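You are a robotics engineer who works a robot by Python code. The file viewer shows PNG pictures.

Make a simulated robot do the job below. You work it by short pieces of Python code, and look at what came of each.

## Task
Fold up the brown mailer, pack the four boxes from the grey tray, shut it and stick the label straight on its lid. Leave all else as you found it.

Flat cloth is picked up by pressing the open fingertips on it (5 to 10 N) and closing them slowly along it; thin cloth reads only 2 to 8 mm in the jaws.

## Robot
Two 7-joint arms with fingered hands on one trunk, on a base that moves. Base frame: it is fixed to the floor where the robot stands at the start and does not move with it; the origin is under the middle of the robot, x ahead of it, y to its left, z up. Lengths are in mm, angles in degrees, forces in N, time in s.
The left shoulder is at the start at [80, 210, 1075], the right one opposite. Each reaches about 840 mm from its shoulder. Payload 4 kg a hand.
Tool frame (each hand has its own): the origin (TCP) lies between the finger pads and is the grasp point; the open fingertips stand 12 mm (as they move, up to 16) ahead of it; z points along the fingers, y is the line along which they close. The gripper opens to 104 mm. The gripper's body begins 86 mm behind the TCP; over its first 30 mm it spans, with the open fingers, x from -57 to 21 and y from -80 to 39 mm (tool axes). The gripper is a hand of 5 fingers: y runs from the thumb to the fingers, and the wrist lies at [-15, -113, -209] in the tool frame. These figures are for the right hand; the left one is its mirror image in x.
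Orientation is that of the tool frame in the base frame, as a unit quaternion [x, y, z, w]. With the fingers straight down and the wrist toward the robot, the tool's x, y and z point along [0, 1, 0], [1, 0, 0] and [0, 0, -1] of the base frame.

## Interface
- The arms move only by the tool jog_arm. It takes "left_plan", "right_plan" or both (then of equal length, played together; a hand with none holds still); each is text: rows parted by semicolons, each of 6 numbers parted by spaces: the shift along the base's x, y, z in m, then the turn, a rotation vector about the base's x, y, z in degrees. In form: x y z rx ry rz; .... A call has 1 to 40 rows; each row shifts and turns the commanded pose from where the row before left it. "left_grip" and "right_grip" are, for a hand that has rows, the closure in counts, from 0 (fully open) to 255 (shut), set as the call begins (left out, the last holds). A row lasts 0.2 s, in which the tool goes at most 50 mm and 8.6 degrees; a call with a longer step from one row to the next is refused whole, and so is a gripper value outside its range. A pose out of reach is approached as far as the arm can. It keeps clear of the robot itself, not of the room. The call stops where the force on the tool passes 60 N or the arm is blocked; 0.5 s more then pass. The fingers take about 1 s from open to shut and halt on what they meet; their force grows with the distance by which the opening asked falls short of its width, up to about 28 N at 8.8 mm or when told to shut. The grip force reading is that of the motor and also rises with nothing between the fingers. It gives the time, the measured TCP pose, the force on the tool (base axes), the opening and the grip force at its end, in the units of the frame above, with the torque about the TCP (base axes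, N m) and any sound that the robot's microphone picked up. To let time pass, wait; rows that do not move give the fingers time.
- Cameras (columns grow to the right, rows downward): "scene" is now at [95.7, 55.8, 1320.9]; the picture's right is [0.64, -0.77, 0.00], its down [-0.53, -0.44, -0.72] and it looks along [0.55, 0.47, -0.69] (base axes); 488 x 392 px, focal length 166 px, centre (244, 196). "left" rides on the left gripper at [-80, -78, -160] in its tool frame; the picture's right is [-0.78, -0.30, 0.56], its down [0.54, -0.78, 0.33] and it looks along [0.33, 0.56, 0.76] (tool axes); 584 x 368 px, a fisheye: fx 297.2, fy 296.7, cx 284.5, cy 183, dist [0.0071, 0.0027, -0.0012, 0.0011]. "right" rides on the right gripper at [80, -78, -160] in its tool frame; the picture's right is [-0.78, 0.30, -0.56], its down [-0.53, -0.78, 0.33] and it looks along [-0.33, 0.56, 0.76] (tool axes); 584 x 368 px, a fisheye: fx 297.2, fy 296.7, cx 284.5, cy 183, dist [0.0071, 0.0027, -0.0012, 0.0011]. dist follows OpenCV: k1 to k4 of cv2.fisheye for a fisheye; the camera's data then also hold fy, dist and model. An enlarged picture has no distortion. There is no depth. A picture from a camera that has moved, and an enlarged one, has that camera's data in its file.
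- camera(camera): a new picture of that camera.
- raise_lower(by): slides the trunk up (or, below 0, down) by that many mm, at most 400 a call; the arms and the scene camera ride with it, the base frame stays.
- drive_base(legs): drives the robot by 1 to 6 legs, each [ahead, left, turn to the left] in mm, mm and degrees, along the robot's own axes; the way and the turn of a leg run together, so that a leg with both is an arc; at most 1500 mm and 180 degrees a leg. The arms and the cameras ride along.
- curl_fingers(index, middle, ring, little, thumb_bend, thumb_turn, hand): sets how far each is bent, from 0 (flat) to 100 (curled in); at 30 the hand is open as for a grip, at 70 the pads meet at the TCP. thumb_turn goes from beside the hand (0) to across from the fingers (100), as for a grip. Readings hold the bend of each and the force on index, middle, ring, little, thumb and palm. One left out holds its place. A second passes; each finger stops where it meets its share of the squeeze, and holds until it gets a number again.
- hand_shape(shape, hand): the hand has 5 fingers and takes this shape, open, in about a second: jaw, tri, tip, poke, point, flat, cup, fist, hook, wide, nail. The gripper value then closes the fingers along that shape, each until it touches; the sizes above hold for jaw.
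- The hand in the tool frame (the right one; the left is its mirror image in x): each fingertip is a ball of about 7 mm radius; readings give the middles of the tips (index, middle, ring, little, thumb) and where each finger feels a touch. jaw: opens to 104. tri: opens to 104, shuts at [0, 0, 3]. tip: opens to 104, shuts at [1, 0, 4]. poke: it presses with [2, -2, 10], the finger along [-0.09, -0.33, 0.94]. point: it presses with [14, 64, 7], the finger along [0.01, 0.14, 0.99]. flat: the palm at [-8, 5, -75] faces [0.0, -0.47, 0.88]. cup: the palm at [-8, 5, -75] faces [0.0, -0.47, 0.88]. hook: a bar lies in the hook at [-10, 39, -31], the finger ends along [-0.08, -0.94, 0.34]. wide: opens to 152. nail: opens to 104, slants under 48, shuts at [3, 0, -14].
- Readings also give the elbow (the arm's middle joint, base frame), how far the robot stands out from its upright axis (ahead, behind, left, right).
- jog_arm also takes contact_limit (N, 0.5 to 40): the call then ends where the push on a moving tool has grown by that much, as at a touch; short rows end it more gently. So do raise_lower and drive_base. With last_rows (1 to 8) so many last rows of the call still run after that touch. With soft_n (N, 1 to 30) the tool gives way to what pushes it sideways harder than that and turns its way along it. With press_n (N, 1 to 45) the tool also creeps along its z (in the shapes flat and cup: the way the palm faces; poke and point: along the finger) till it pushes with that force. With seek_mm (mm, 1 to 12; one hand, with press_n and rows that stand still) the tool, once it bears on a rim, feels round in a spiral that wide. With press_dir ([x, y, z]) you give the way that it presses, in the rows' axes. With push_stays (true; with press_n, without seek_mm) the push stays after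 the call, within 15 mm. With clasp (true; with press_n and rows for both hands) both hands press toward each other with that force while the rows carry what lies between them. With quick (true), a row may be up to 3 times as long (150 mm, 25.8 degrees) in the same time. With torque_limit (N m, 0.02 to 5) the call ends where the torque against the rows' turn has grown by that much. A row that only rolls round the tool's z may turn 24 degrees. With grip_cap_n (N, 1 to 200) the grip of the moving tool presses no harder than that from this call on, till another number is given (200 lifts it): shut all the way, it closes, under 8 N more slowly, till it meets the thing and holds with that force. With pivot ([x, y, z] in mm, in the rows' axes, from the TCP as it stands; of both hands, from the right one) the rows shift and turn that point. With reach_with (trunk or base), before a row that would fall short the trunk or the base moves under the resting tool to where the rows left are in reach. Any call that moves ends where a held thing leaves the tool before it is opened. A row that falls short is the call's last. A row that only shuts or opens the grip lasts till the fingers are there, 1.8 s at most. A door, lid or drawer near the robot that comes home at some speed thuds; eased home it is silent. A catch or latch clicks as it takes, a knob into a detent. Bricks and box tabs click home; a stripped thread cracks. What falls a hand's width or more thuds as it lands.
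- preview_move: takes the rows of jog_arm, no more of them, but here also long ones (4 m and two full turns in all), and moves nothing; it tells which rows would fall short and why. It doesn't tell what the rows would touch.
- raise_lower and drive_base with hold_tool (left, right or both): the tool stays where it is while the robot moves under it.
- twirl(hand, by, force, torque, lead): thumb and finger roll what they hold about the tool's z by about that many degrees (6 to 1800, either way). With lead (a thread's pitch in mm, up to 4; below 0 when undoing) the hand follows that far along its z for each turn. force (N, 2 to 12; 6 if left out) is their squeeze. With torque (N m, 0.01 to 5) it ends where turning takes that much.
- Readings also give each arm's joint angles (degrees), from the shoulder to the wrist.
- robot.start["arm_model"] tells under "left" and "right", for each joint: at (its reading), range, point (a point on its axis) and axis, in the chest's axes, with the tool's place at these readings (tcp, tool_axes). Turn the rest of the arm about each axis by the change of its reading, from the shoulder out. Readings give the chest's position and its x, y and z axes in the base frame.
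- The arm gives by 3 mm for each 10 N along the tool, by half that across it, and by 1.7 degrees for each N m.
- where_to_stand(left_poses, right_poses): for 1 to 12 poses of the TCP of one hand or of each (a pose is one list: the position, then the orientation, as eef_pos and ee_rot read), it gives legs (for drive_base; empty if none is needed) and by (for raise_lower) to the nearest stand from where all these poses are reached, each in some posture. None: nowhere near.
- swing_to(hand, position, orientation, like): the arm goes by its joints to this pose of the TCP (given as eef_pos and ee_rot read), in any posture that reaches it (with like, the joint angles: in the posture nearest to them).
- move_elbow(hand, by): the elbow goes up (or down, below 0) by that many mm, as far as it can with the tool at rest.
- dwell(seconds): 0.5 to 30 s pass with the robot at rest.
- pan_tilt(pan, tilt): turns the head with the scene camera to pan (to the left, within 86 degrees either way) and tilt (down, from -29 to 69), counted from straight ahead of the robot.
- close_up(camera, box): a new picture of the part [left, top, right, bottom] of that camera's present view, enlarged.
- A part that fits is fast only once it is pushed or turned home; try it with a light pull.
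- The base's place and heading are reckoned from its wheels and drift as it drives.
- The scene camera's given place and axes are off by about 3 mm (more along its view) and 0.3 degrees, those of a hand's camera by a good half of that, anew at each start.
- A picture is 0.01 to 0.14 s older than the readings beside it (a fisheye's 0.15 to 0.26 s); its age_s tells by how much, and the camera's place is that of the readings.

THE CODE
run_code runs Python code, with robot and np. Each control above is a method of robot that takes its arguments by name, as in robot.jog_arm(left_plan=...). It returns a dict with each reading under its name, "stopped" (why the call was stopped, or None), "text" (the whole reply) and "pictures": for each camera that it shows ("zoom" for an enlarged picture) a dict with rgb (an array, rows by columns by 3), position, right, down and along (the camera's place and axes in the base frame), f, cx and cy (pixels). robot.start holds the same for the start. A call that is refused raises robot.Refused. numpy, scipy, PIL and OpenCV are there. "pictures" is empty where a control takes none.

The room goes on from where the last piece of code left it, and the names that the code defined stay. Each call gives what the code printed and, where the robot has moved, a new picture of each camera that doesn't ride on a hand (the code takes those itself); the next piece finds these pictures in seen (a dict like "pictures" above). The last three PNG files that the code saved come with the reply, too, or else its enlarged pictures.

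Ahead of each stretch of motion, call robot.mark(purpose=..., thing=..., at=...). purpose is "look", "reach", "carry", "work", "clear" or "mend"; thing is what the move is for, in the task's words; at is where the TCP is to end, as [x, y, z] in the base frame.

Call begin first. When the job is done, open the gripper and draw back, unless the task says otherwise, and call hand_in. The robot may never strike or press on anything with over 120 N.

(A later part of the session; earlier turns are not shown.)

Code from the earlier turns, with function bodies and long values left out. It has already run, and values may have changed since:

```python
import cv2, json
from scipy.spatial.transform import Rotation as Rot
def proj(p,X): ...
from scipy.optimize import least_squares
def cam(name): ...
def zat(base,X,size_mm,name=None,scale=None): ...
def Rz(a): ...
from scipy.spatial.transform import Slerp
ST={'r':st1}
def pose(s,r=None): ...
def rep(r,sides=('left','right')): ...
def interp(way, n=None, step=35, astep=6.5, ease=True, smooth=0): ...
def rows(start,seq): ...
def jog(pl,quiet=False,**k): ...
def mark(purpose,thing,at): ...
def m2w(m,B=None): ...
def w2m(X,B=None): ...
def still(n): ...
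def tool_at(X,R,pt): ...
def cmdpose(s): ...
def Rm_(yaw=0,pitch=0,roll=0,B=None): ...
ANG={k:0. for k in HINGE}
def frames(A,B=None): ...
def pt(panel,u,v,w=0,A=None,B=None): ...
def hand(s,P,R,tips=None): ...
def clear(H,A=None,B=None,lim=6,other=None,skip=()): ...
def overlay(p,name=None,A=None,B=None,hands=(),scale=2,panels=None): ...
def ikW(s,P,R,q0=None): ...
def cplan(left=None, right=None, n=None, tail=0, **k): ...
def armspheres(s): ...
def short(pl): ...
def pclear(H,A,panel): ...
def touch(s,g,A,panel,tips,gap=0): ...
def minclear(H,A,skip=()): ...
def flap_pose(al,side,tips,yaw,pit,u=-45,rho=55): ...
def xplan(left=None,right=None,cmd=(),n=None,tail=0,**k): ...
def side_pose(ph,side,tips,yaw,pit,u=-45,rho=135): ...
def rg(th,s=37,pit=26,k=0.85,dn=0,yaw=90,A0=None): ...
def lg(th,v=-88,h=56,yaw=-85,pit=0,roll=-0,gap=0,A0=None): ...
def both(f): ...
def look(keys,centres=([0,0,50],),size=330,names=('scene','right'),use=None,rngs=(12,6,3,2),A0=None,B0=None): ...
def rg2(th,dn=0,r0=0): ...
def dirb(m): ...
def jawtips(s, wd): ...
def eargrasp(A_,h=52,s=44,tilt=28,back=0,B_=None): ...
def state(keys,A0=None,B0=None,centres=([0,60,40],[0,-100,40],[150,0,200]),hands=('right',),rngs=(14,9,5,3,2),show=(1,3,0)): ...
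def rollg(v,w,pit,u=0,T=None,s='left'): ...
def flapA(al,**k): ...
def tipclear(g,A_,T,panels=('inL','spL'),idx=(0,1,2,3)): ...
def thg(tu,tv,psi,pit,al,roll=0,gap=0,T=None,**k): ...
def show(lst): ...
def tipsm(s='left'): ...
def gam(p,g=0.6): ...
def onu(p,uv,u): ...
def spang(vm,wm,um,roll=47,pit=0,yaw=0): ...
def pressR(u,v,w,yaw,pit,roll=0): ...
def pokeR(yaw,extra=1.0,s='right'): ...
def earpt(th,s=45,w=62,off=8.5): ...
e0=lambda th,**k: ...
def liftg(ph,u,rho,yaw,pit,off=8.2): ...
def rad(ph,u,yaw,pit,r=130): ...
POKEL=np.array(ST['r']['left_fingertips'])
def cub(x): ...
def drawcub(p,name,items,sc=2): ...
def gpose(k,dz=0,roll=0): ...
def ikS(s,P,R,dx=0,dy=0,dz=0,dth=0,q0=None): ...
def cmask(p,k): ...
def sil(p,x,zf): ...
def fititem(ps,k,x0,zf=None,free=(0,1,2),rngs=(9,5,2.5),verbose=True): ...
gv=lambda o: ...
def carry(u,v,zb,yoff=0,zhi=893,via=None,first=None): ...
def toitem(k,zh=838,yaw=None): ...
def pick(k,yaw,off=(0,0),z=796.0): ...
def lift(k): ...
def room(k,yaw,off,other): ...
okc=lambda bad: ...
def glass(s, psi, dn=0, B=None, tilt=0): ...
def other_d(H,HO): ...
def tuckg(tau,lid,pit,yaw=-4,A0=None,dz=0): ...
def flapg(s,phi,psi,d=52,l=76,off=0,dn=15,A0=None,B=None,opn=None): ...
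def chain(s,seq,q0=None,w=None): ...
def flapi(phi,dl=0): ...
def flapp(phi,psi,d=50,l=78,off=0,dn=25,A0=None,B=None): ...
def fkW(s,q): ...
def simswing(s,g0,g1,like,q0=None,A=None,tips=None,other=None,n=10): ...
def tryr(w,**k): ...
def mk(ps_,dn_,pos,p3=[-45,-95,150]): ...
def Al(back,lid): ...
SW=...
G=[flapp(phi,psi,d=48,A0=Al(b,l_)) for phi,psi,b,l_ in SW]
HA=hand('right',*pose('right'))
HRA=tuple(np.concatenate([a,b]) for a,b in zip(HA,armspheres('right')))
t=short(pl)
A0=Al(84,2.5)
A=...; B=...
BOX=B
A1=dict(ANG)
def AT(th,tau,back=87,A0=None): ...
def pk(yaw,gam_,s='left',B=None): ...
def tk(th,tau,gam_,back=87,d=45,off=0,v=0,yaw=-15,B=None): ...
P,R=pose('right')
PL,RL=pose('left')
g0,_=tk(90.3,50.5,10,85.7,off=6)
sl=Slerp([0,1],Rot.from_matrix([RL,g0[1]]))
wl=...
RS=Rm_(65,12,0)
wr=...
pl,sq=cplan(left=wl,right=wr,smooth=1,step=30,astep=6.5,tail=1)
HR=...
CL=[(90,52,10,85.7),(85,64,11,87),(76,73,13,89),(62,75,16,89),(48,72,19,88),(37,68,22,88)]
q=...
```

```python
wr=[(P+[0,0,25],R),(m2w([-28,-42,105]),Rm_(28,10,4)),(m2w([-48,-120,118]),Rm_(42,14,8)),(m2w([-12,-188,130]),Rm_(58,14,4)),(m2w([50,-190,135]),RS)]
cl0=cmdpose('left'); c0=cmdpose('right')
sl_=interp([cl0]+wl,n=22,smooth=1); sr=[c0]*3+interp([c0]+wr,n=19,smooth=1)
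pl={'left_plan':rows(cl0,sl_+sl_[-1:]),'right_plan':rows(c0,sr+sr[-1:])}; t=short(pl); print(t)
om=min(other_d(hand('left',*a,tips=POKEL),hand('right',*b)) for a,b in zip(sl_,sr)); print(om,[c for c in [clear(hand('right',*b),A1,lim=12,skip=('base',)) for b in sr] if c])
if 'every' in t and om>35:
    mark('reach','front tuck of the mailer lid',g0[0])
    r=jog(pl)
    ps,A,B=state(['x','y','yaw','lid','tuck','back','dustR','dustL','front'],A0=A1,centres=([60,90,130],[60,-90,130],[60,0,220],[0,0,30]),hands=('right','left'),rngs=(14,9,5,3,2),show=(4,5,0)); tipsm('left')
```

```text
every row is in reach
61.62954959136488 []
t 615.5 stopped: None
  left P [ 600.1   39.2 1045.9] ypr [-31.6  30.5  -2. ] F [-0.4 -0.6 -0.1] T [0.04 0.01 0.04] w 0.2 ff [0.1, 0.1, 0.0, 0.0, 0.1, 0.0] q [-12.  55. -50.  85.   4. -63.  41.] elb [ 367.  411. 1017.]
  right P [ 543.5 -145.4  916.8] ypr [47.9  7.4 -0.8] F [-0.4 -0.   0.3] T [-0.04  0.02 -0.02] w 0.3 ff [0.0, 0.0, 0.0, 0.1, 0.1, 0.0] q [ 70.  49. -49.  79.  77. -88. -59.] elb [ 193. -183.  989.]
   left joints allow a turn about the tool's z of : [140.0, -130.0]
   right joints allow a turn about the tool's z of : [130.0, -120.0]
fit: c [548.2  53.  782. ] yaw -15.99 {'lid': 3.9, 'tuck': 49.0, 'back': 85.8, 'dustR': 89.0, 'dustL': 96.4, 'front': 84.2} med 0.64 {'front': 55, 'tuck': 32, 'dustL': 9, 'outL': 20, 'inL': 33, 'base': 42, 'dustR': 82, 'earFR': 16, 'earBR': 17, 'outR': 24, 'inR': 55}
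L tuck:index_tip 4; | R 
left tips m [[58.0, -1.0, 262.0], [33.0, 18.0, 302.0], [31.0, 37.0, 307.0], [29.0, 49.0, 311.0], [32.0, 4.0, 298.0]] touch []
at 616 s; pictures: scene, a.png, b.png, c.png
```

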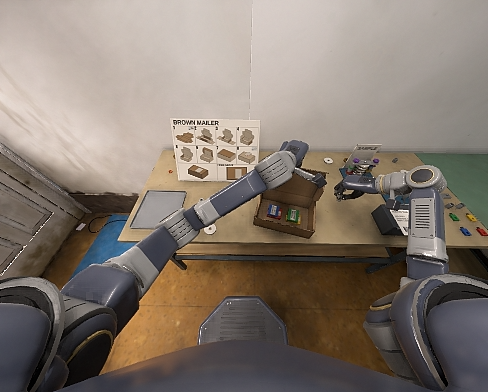

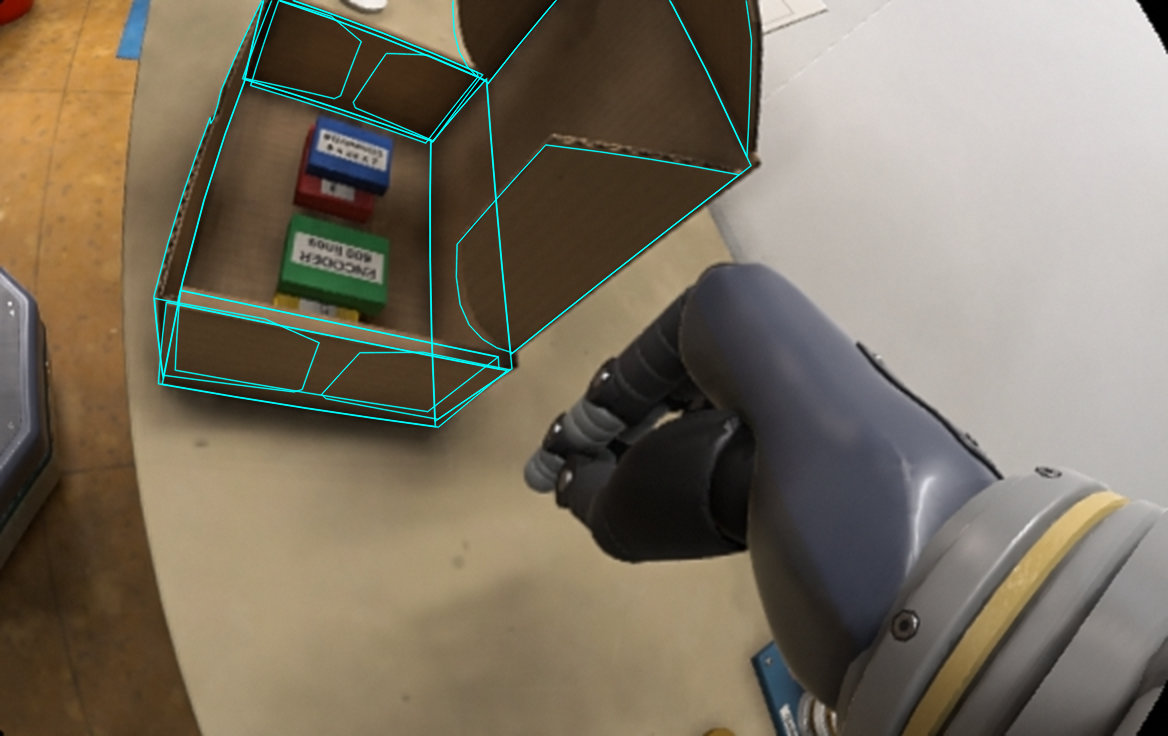

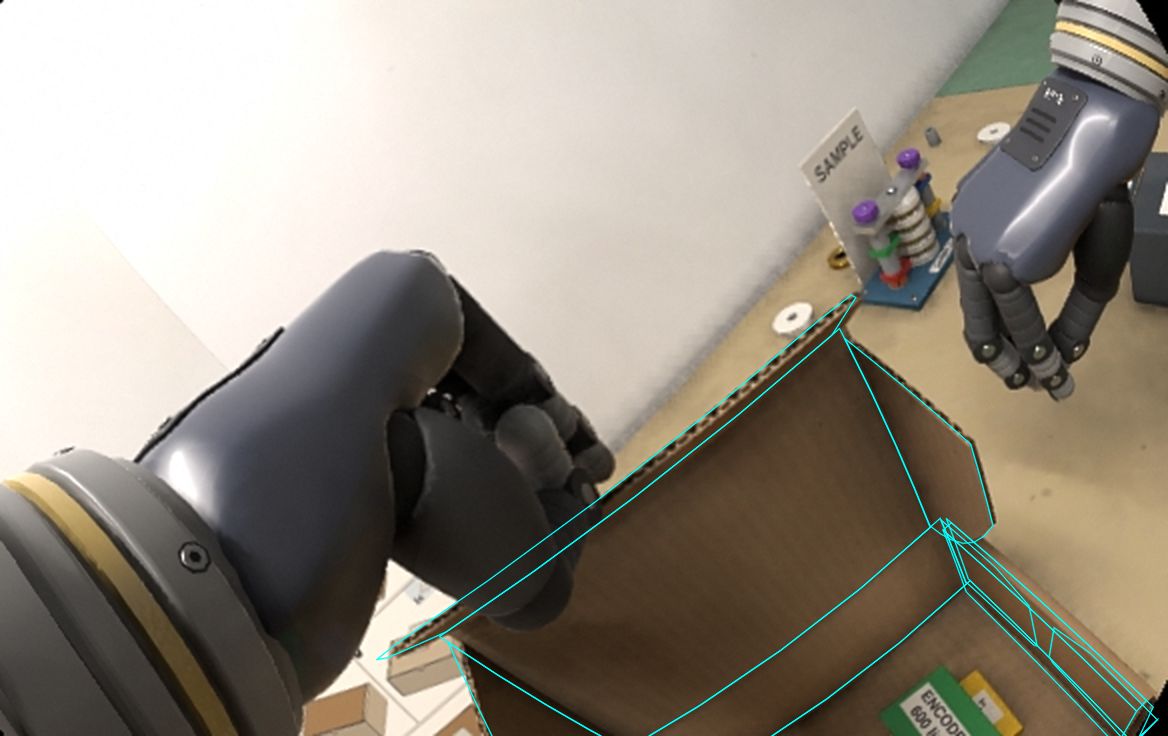

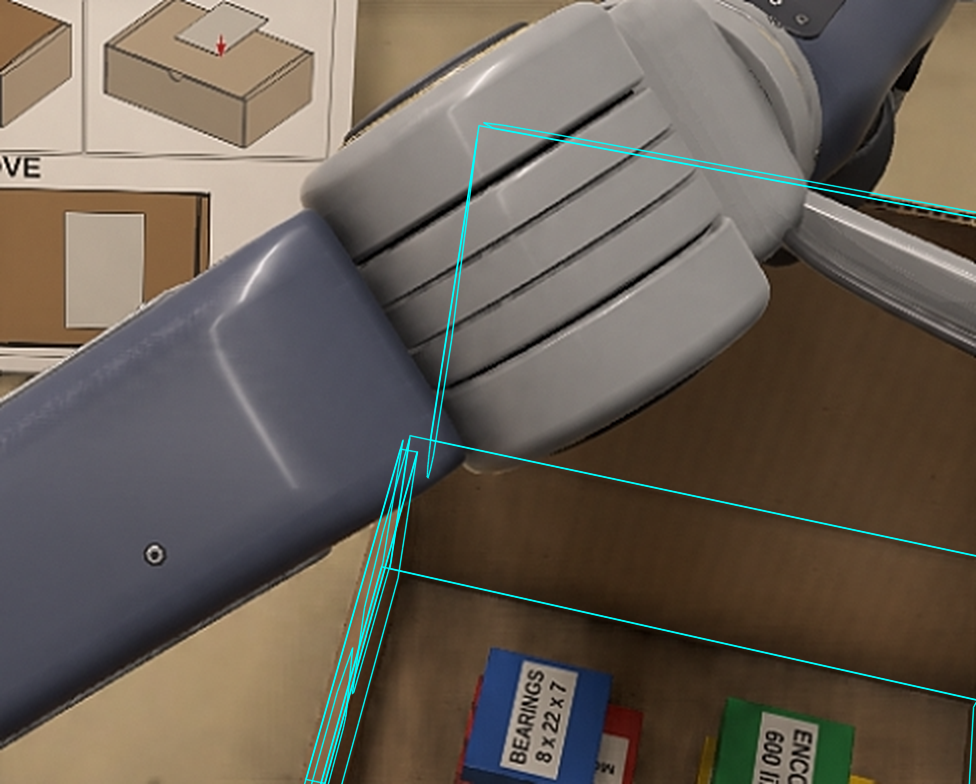

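```python
BOX=B; Mz=Rz(BOX['yaw']); A1.update(dustL=89,dustR=89,front=85,lid=A['lid'],back=A['back'],tuck=49.5); ANG.update(A1)
CL=[(90,52,10,85.7),(86,63,11,86.5),(77,72,13,88),(68,74,15,88),(59,74,17,88)]
G=[tk(*k)[0] for k in CL]
mark('work','lid of the mailer',tk(37,68,22)[0][0])
pl,sq=cplan(left=G,n=12,smooth=1,tail=2); t=short(pl); print(t)
if 'every' in t:
    r=jog(pl); tipsm('left')
    ps,A,B=state(['x','y','yaw','lid','tuck','back','dustR','dustL'],A0=AT(59,74,88),centres=([30,90,110],[30,-90,110],[0,0,180],[0,0,30]),hands=('right','left'),rngs=(14,9,5,3,2),show=(4,5,1))
```

```text
every row is in reach
t 618.4 stopped: None
  left P [505.   68.4 984.1] ypr [-31.8  36.2  -0.8] F [ 0.3 -1.2  2.1] T [-0.04 -0.01  0.  ] w 0.2 ff [1.8, 0.1, 0.0, 0.0, 0.0, 0.0] q [ -4.  31. -62. 104. -19. -61.  47.] elb [281. 453. 937.]
   left_mean force : [0.37, -0.7, 2.15]
   left_touch : [[-2.0, -4.3, 7.9], None, None, None, None]
   right_mean force : [0.24, 0.16, -0.16]
   left joints allow a turn about the tool's z of : [240.0, -180.0]
left tips m [[-47.0, 0.0, 199.0], [-73.0, 20.0, 238.0], [-75.0, 38.0, 242.0], [-78.0, 51.0, 246.0], [-74.0, 5.0, 233.0]] touch [[-45.0, 1.0, 193.0], None, None, None, None]
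fit: c [545.4  50.8 782. ] yaw -16.01 {'lid': 31.7, 'tuck': 66.5, 'back': 90.8, 'dustR': 91.8, 'dustL': 91.1} med 0.71 {'front': 37, 'tuck': 83, 'dustL': 37, 'outL': 7, 'inL': 26, 'base': 31, 'dustR': 66, 'earFR': 25, 'earBR': 1, 'outR': 24, 'inR': 27}
L tuck:index_tip -3; | R
at 618 s; pictures: scene, a.png, b.png, c.png
```

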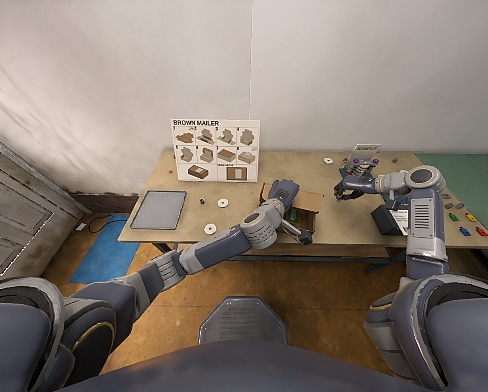

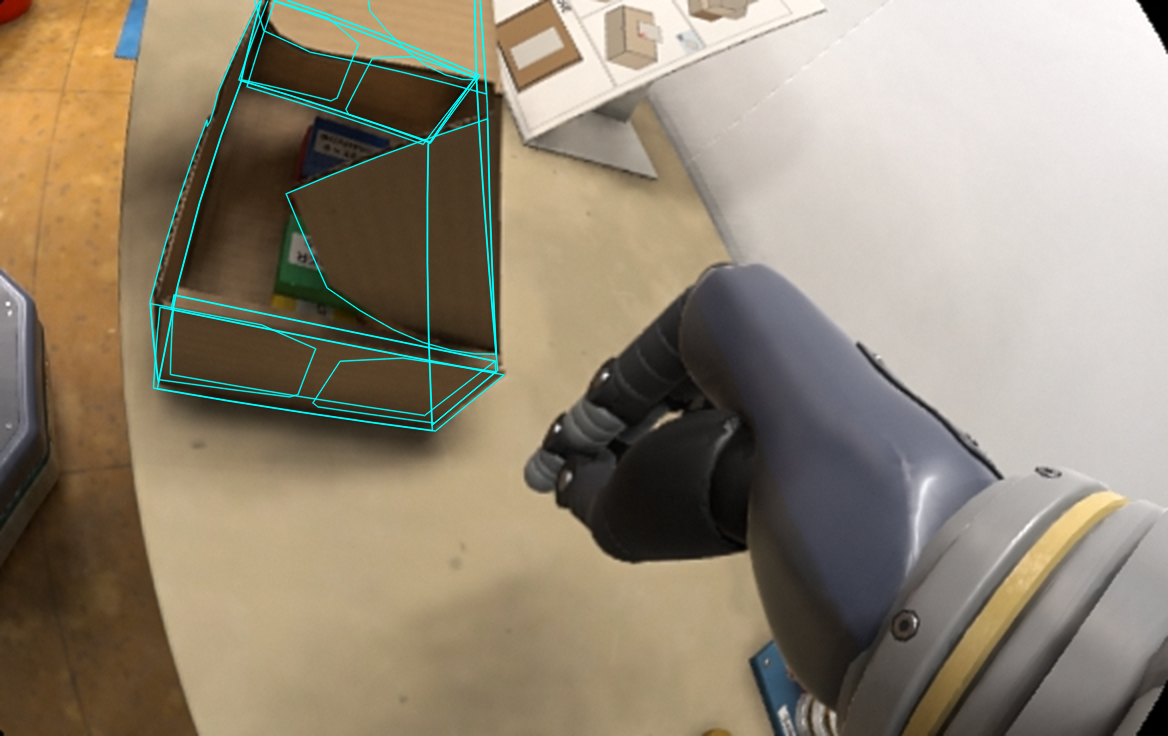

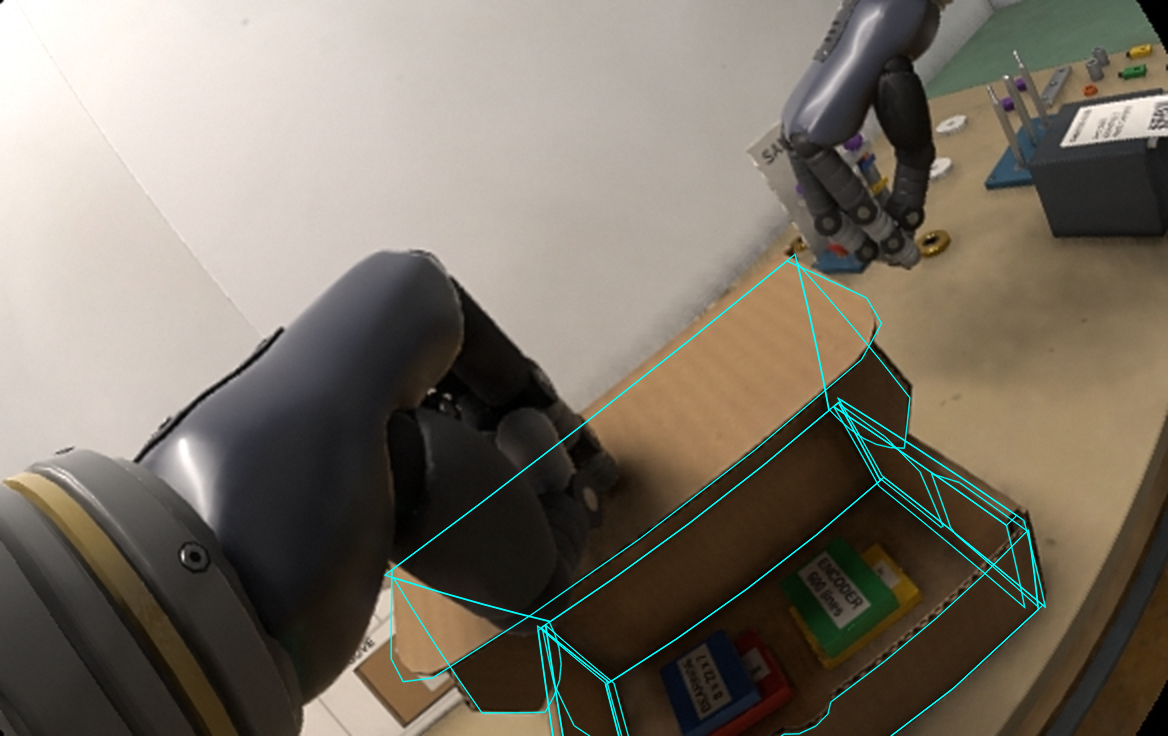

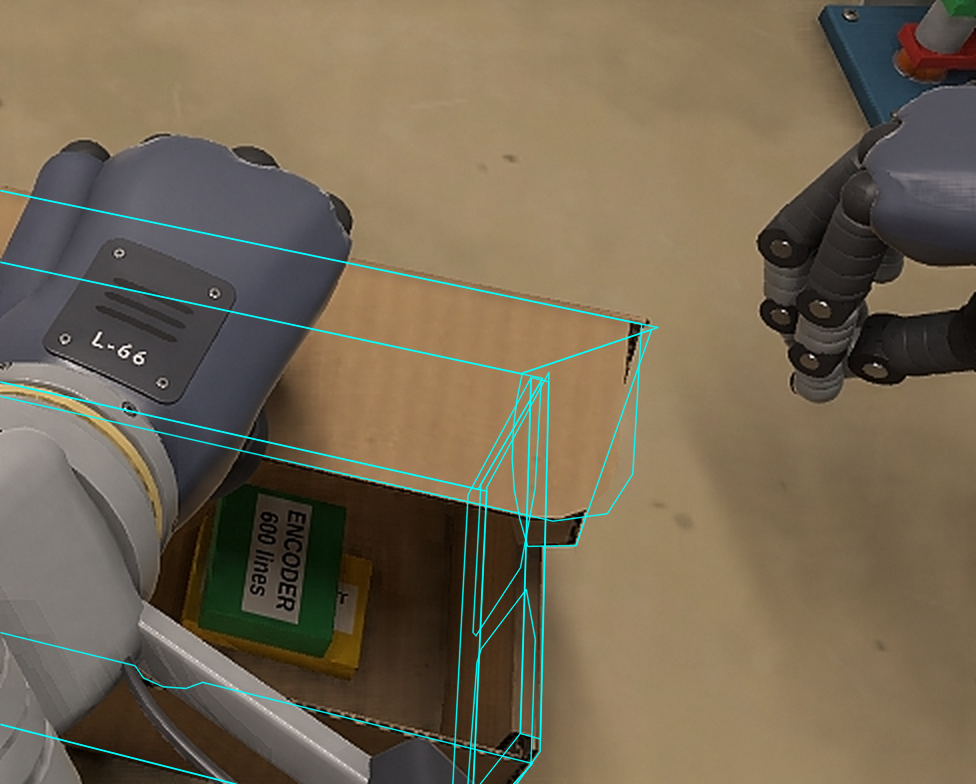

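```python
BOX=B; Mz=Rz(BOX['yaw']); ANG.update(A); A1.update(dustL=90,dustR=90)
P,R=pose('left'); Rt,tt=frames(ANG)['tuck']; print(Rt.T@(P+R@np.array(ST['r']['left_fingertips'][0])-tt))
TR=np.array(ST['r']['right_fingertips']); print(np.round(TR,1))
RS=Rm_(68,10,0)
def stopg(th,l=18,v=-3,off=0,back=90,R=None,B=None):
    A=AT(th,70,back); R=RS if R is None else R
    X=pt('lid',150.5+l,v,-8.8-off,A,B); return tool_at(X,R,TR[0]),A
g,A_=stopg(36); H=hand('right',*g); print(clear(H,A_,lim=25)); print(np.round(ikW('right',*g)[0]),ikW('right',*g)[1])
Rl,tl=frames(A_)['lid']; print(np.round((g[0]+TR@g[1].T-tl)@Rl,1))
CL=[(48,69,19,90),(41,67,21,90),(36,66,22,90)]
G=[tk(*k)[0] for k in CL]
wr=[(m2w([72,-120,135]),RS),(m2w([76,-45,122]),RS),stopg(36,off=14)[0],stopg(36,off=4)[0]]
cl0=cmdpose('left'); c0=cmdpose('right')
sl_=interp([cl0]+G,n=7,smooth=1); sl_+=[sl_[-1]]*6; sr=interp([c0]+wr,n=12,smooth=1); sr+=sr[-1:]
pl={'left_plan':rows(cl0,sl_),'right_plan':rows(c0,sr)}; print(short(pl))
for i,(a,b) in enumerate(zip(sl_,sr)):
    th=np.interp(i,[-1,6],[57.5,36]); HR=hand('right',*b); print(i,np.round(w2m(b[0])),clear(HR,AT(th+3*(i<7),67,90),lim=14),'o %.0f'%other_d(hand('left',*a),HR))
```

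```text
[338.812   2.931  -5.479]
[[  3.   -1.4   1.4]
 [-10.4   5.5   4.3]
 [-27.3   3.5  -0.4]
 [-41.6   6.3 -12.5]
 [ -2.7   3.4  -1. ]]
back:middle_tip 9; lid:index_tip 1;
[ 52.  46. -60.  78.  72. -68. -46.] 1.9691137908567693e-13
[[168.5  -3.   -8.8]
 [155.3  -1.3 -16.4]
 [145.9 -10.2 -28.4]
 [142.3 -14.9 -46.4]
 [164.8  -1.1 -15.4]]
every row is in reach
0 [  53. -183.  135.]  o 181
1 [  58. -171.  135.]  o 177
2 [  65. -151.  135.]  o 170
3 [  70. -131.  135.]  o 166
4 [  73. -111.  135.]  o 164
5 [ 75. -90. 132.]  o 153
6 [ 75. -69. 128.]  o 136
7 [ 76. -48. 123.]  o 117
8 [ 77. -26. 117.]  o 98
9 [ 78.  -6. 108.]  o 82
10 [ 75.  -3. 100.] lid:index_tip 10; o 74
11 [72. -3. 96.] back:middle_tip 13; lid:index_tip 5; o 71
12 [72. -3. 96.] back:middle_tip 13; lid:index_tip 5; o 71
at 618 s; pictures: scene
```

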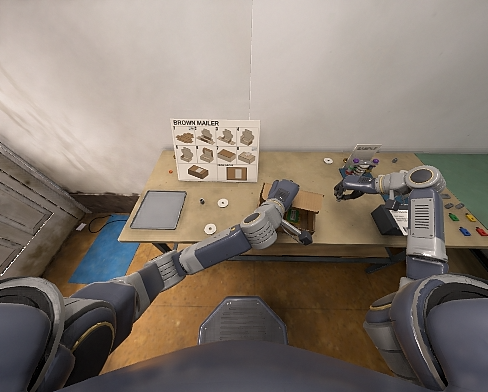

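```python
r=jog(pl); tipsm('left'); tipsm('right')
ps,A,B=state(['x','y','yaw','lid','tuck','back','dustR','dustL','front'],A0=AT(36,66,90),centres=([0,90,90],[0,-90,90],[-60,0,120],[0,0,30]),hands=('right','left'),rngs=(10,6,3,2),show=(4,5,1))
print('theta',180-A['back']-A['lid'])
```

```text
t 621.5 stopped: None
  left P [459.1  77.4 931. ] ypr [-31.3  41.1   0.8] F [-0.6  0.6  1.4] T [0.03 0.01 0.03] w 0.2 ff [1.9, 0.0, 0.0, 0.0, 0.1, 0.0] q [  4.  12. -71. 105. -43. -49.  51.] elb [185. 468. 901.]
  right P [612.6  29.7 879. ] ypr [50.5  2.6 -1.4] F [ 0.5 -0.2 -0.7] T [ 0.02  0.02 -0.01] w 0.3 ff [0.0, 0.0, 0.0, 0.0, 0.0, 0.0] q [ 47.  48. -57.  80.  64. -74. -39.] elb [ 263. -142.  990.]
   left_touch : [[2.2, 2.9, 9.9], None, None, None, None]
   left joints allow a turn about the tool's z of : [90.0, -190.0]
   right joints allow a turn about the tool's z of : [120.0, -130.0]
left tips m [[-87.0, -1.0, 147.0], [-121.0, 18.0, 182.0], [-123.0, 37.0, 186.0], [-127.0, 49.0, 190.0], [-120.0, 3.0, 178.0]] touch [[-81.0, 2.0, 143.0], None, None, None, None]
right tips m [[67.0, -2.0, 95.0], [82.0, -1.0, 93.0], [97.0, -9.0, 98.0], [111.0, -13.0, 111.0], [74.0, 0.0, 98.0]] touch []
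fit: c [543.8  53.5 782. ] yaw -16.02 {'lid': 62.8, 'tuck': 58.0, 'back': 82.0, 'dustR': 94.7, 'dustL': 94.7, 'front': 87.3} med 0.49 {'front': 80, 'tuck': 94, 'dustL': 15, 'earFL': 17, 'earBL': 11, 'outL': 30, 'inL': 18, 'base': 22, 'dustR': 9, 'earFR': 9, 'outR': 39, 'inR': 15}
L tuck:index_tip 1; | R lid:index_tip 1;
theta 35.13969683323972
at 622 s; pictures: scene, a.png, b.png, c.png
```

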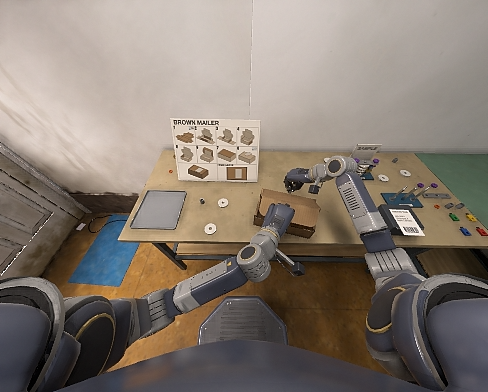

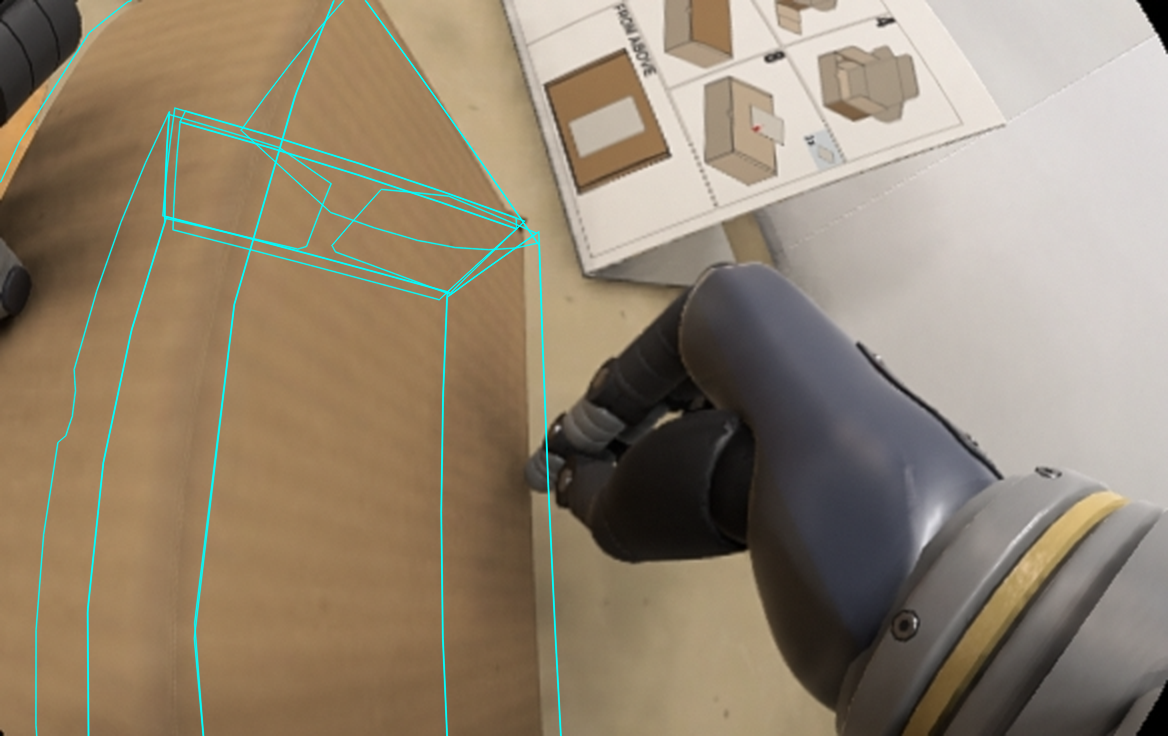

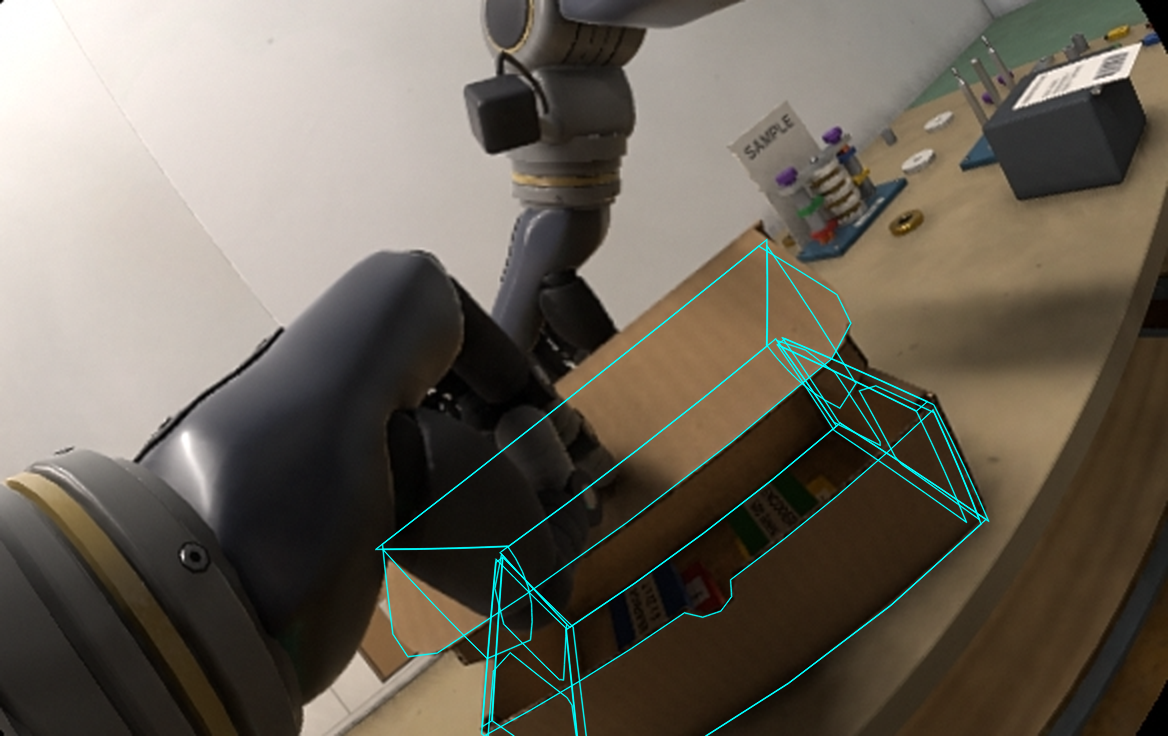

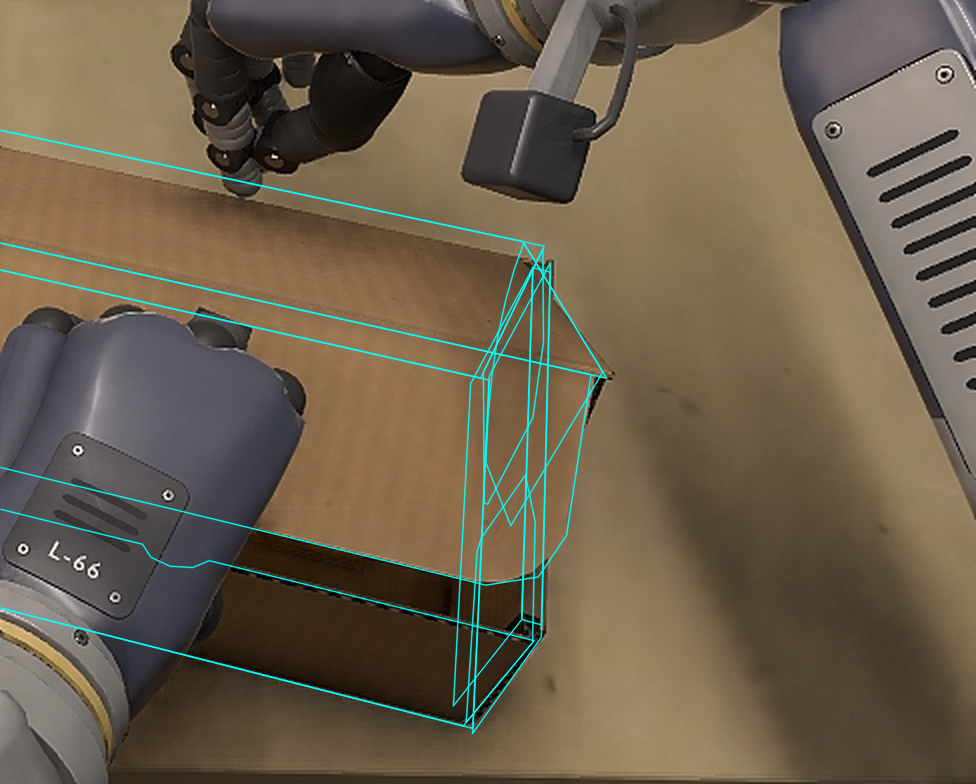

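```python
def linefit(ps,lines,keys,A,B,rngs=(8,5,3,2),verbose=True):
    # lines: (panel,(u0,v0,w0),(u1,v1,w1),[picture indices]); picks the strongest edge near each sample
    A=dict(A); B={'c':B['c'].copy(),'yaw':B['yaw']}; hs=[hand(s,*pose(s)) for s in('left','right')]+[armspheres(s) for s in('left','right')]
    def app(x,A,B):
        A=dict(A); B={'c':B['c'].copy(),'yaw':B['yaw']}
        for k,v in zip(keys,x):
            if k=='x': B['c'][0]+=v
            elif k=='y': B['c'][1]+=v
            elif k=='yaw': B['yaw']+=v
            elif k=='back': A['back']+=v; A['lid']-=v
            else: A[k]+=v
        return A,B
    def hidden(p,X):
        o=p['position']; d=X-o; L=np.linalg.norm(d); d=d/L
        for N,C,Rr in hs:
            t=(C-o)@d; m=(t>45)&(t<L)&(np.linalg.norm(C-o-t[:,None]*d,axis=1)<Rr+5)
            if m.any(): return True
        return False
    for rg in rngs:
        F=frames(A,B); O=[]
        for k,a,b,idx in lines:
            a=np.array(a,float); b=np.array(b,float); n=max(3,int(np.linalg.norm(b-a)/7))
            for i in idx:
                p=ps[i]; im=cv2.GaussianBlur(p['rgb'].astype(np.float32),(0,0),0.8); h,w=im.shape[:2]
                for t in np.linspace(.05,.95,n):
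                    q=a+(b-a)*t; X=F[k][0]@q+F[k][1]; u=proj(p,X)
                    if not(np.isfinite(u).all() and 8<u[0]<w-8 and 8<u[1]<h-8) or hidden(p,X): continue
                    d=proj(p,X+F[k][0]@(b-a)*0.005)-u; nv=np.array([d[1],-d[0]])/np.linalg.norm(d); sc=p['f']/np.linalg.norm(X-p['position'])
                    ts=np.linspace(-1,1,61)*(rg*sc+1.5); G=(u+ts[:,None]*nv-.5).astype(np.float32); e=(.7*nv).astype(np.float32)
                    g=np.abs(cv2.remap(im,G[None,:,0]+e[0],G[None,:,1]+e[1],cv2.INTER_LINEAR)[0]-cv2.remap(im,G[None,:,0]-e[0],G[None,:,1]-e[1],cv2.INTER_LINEAR)[0]).sum(1)*(1-.3*np.linspace(-1,1,61)**2)
                    j=g.argmax()
                    if g[j]>12 and 0<j<60: O.append((p,k,q,u+ts[j]*nv,nv,sc,i))
        def f(x):
            F=frames(*app(x,A,B)); return np.array([(proj(p,F[k][0]@q+F[k][1])-u)@nv/sc for p,k,q,u,nv,sc,i in O]+list(np.array(x)/15))
        so=least_squares(f,np.zeros(len(keys)),loss='cauchy',f_scale=max(0.8,rg/5)); A,B=app(so.x,A,B)
    if verbose: print('linefit c',np.round(B['c'],1),'yaw %.1f'%B['yaw'],{k:round(A[k],1) for k in keys if k in A},'theta %.1f'%(180-A['back']-A['lid']),'n',len(O),'med %.2f'%np.median(np.abs(so.fun)))
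    return A,B
def closefit(A0,B0=None,show=True,rngs=(8,5,3,2)):
    s=cam('scene'); ps=[zat(s,m2w([-10,-50,80]),300),zat(s,m2w([-10,70,80]),300),cam('right'),cam('left')]
    L=[('lid',(151,-105,-1.5),(151,105,-1.5),[0,1,2]),('tuck',(299.5,-100,-1.5),(299.5,100,-1.5),[3]),('tuck',(369,-80,-1),(369,80,-1),[0,1,3]),
       ('front',(-76,-112,-1),(-76,112,-1),[0,1,3]),('front',(-150.5,-110,0),(-150.5,-14,0),[0,3]),('front',(-150.5,14,0),(-150.5,110,0),[1,3]),
       ('outR',(-75,-193,-1),(75,-193,-1),[0]),('outL',(-75,193,-1),(75,193,-1),[1]),('outR',(-78,-120,-1),(-78,-190,-1),[0,3]),('outL',(-78,120,-1),(-78,190,-1),[1])]
    A,B=linefit(ps,L,['x','y','yaw','back','lid','tuck','front'],A0,B0 or BOX,rngs=rngs)
    if show:
        for i,n in ((0,'a.png'),(3,'b.png'),(2,'c.png')): overlay(ps[i],n,A,B,panels=('lid','tuck','front','outR','outL'))
    print('tuck tip m',np.round(w2m(pt('tuck',369,0,0,A,B)),1),'front top m',np.round(w2m(pt('front',-150.5,20,0,A,B)),1),'hinge',np.round(w2m(pt('lid',150.5,0,0,A,B)),1))
    return ps,A,B
ps,A,B=closefit(AT(38,63,90))
```

```text
linefit c [545.4  53.9 782. ] yaw -15.8 {'back': np.float64(91.1), 'lid': np.float64(50.1), 'tuck': np.float64(70.2), 'front': np.float64(85.7)} theta 38.8 n 225 med 0.29
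tuck tip m [-101.7    2.6  130.8] front top m [-82.4  22.7  73.5] hinge [73.8  3.3 73.7]
at 622 s; pictures: a.png, b.png, c.png
```

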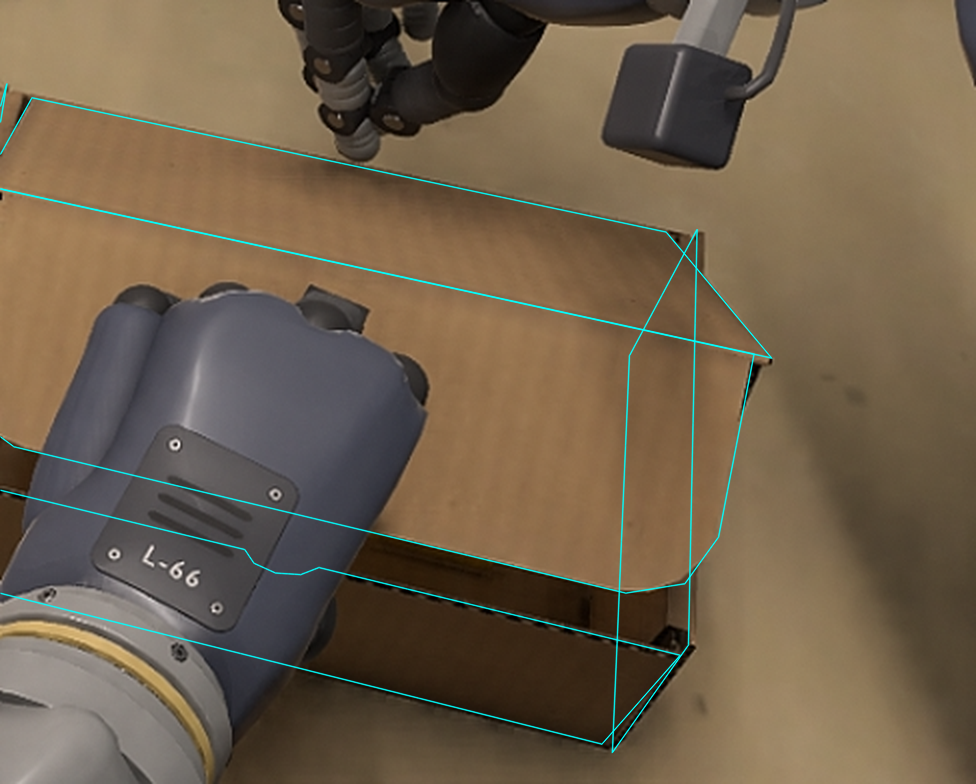

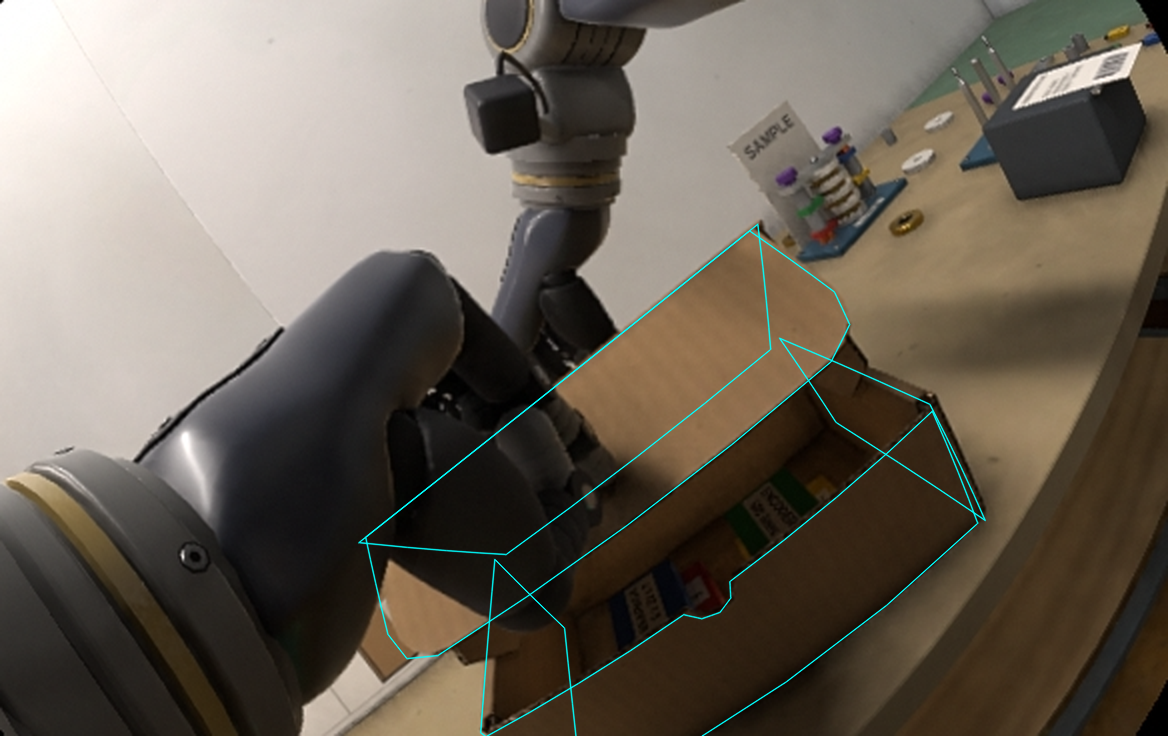

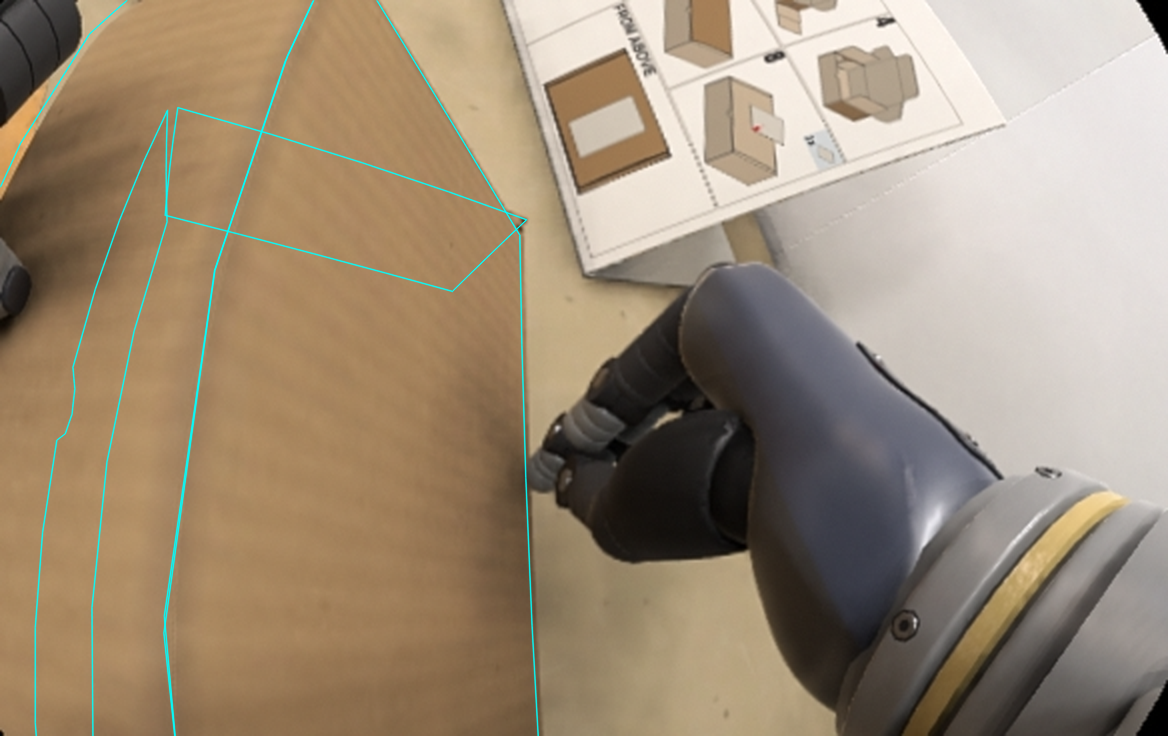

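```python
BOX=B; Mz=Rz(BOX['yaw']); ANG.update(A); A1['front']=A['front']
r=jog({'right_plan':still(4)},press_n=6,press_dir=[0,0,-1],push_stays=True); tipsm('right')
P,R=pose('left'); Rt,tt=frames(ANG)['tuck']; qq=Rt.T@(P+R@np.array(ST['r']['left_fingertips'][0])-tt); print(qq)
dd=qq[0]-299.5; vv=qq[1]; oo=-qq[2]-8.8
G=[tk(th,tau,gm,bk,d=dd,v=vv,off=oo-e) for th,tau,gm,bk,e in [(37.5,82,23,90,0.5),(35,94,24,89,1),(31.5,102,25,88,1.5)]]
for g,A_ in G: print(np.round(w2m(g[0])),np.round(w2m(pt('tuck',369,0,0,A_))),clear(hand('left',*g),A_,lim=12))
pl,sq=cplan(left=[g[0] for g in G],n=7,smooth=1,tail=2); t=short(pl); print(t)
if 'every' in t and not r['stopped']:
    r=jog(pl); rep(r,['right']); tipsm('left')
    ps,A,B=closefit(G[-1][1])
```

```text
t 622.6 stopped: None
  right P [614.2  28.6 874.6] ypr [50.5  2.8 -1.5] F [ 1.6 -0.4  5.4] T [ 0.01 -0.03  0.02] w 0.3 ff [0.1, 0.0, 0.1, 0.0, 0.0, 0.0] q [ 47.  48. -58.  79.  64. -73. -40.] elb [ 263. -144.  986.]
   left_mean force : [-1.47, 0.06, 1.65]
   left_touch : [[1.5, 2.8, 10.2], None, None, None, None]
   right_mean force : [0.89, -0.27, 2.79]
   right_still pressing with : 6
   right joints allow a turn about the tool's z of : [100.0, -120.0]
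right tips m [[70.0, -6.0, 91.0], [85.0, -5.0, 89.0], [99.0, -13.0, 94.0], [113.0, -17.0, 106.0], [77.0, -4.0, 94.0]] touch []
[347.829  -3.72   -6.283]
[-82.  -1. 137.] [-92.  -0. 116.] tuck:index_tip -3;
[-75.  -1. 123.] [-81.   0. 100.] tuck:index_tip -4;
[-70.  -1. 110.] [-72.   0.  86.] lid:middle 12; tuck:index_tip -5;
every row is in reach
t 624.6 stopped: None
  left P [476.1  72.7 892.8] ypr [-31.2  45.1   1. ] F [-3.2  2.2  1.9] T [ 0.02  0.01 -0.01] w 0.2 ff [4.2, 0.0, 0.1, 0.0, 0.0, 0.0] q [  6.   8. -70.  96. -57. -37.  63.] elb [162. 469. 898.]
   left_mean force : [-3.93, 0.29, 1.75]
   left_touch : [[2.5, 2.6, 10.0], None, None, None, None]
   right_mean force : [0.87, 0.2, 5.52]
   right_still pressing with : 6
   left joints allow a turn about the tool's z of : [110.0, -200.0]
t 624.6 stopped: None
  right P [613.2  29.1 872.3] ypr [50.5  2.7 -1.6] F [1.5 0.3 5.6] T [ 0.    0.01 -0.01] w 0.3 ff [0.1, 0.1, 0.1, 0.1, 0.0, 0.0] q [ 47.  48. -58.  79.  64. -73. -40.] elb [ 264. -143.  984.]
   left_mean force : [-3.93, 0.29, 1.75]
   left_touch : [[2.5, 2.6, 10.0], None, None, None, None]
   right_mean force : [0.87, 0.2, 5.52]
   right_still pressing with : 6
   left joints allow a turn about the tool's z of : [110.0, -200.0]
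left tips m [[-71.0, -3.0, 108.0], [-105.0, 16.0, 142.0], [-107.0, 35.0, 145.0], [-111.0, 48.0, 149.0], [-104.0, 1.0, 138.0]] touch [[-63.0, -1.0, 106.0], None, None, None, None]
linefit c [546.3  53.6 782. ] yaw -15.8 {'back': np.float64(91.2), 'lid': np.float64(57.9), 'tuck': np.float64(109.1), 'front': np.float64(86.9)} theta 30.9 n 226 med 0.33
tuck tip m [-66.8  -0.1  82.2] front top m [-79.1  19.9  73.6] hinge [75.3 -0.  73.7]
at 625 s; pictures: scene, a.png, b.png, c.png
```

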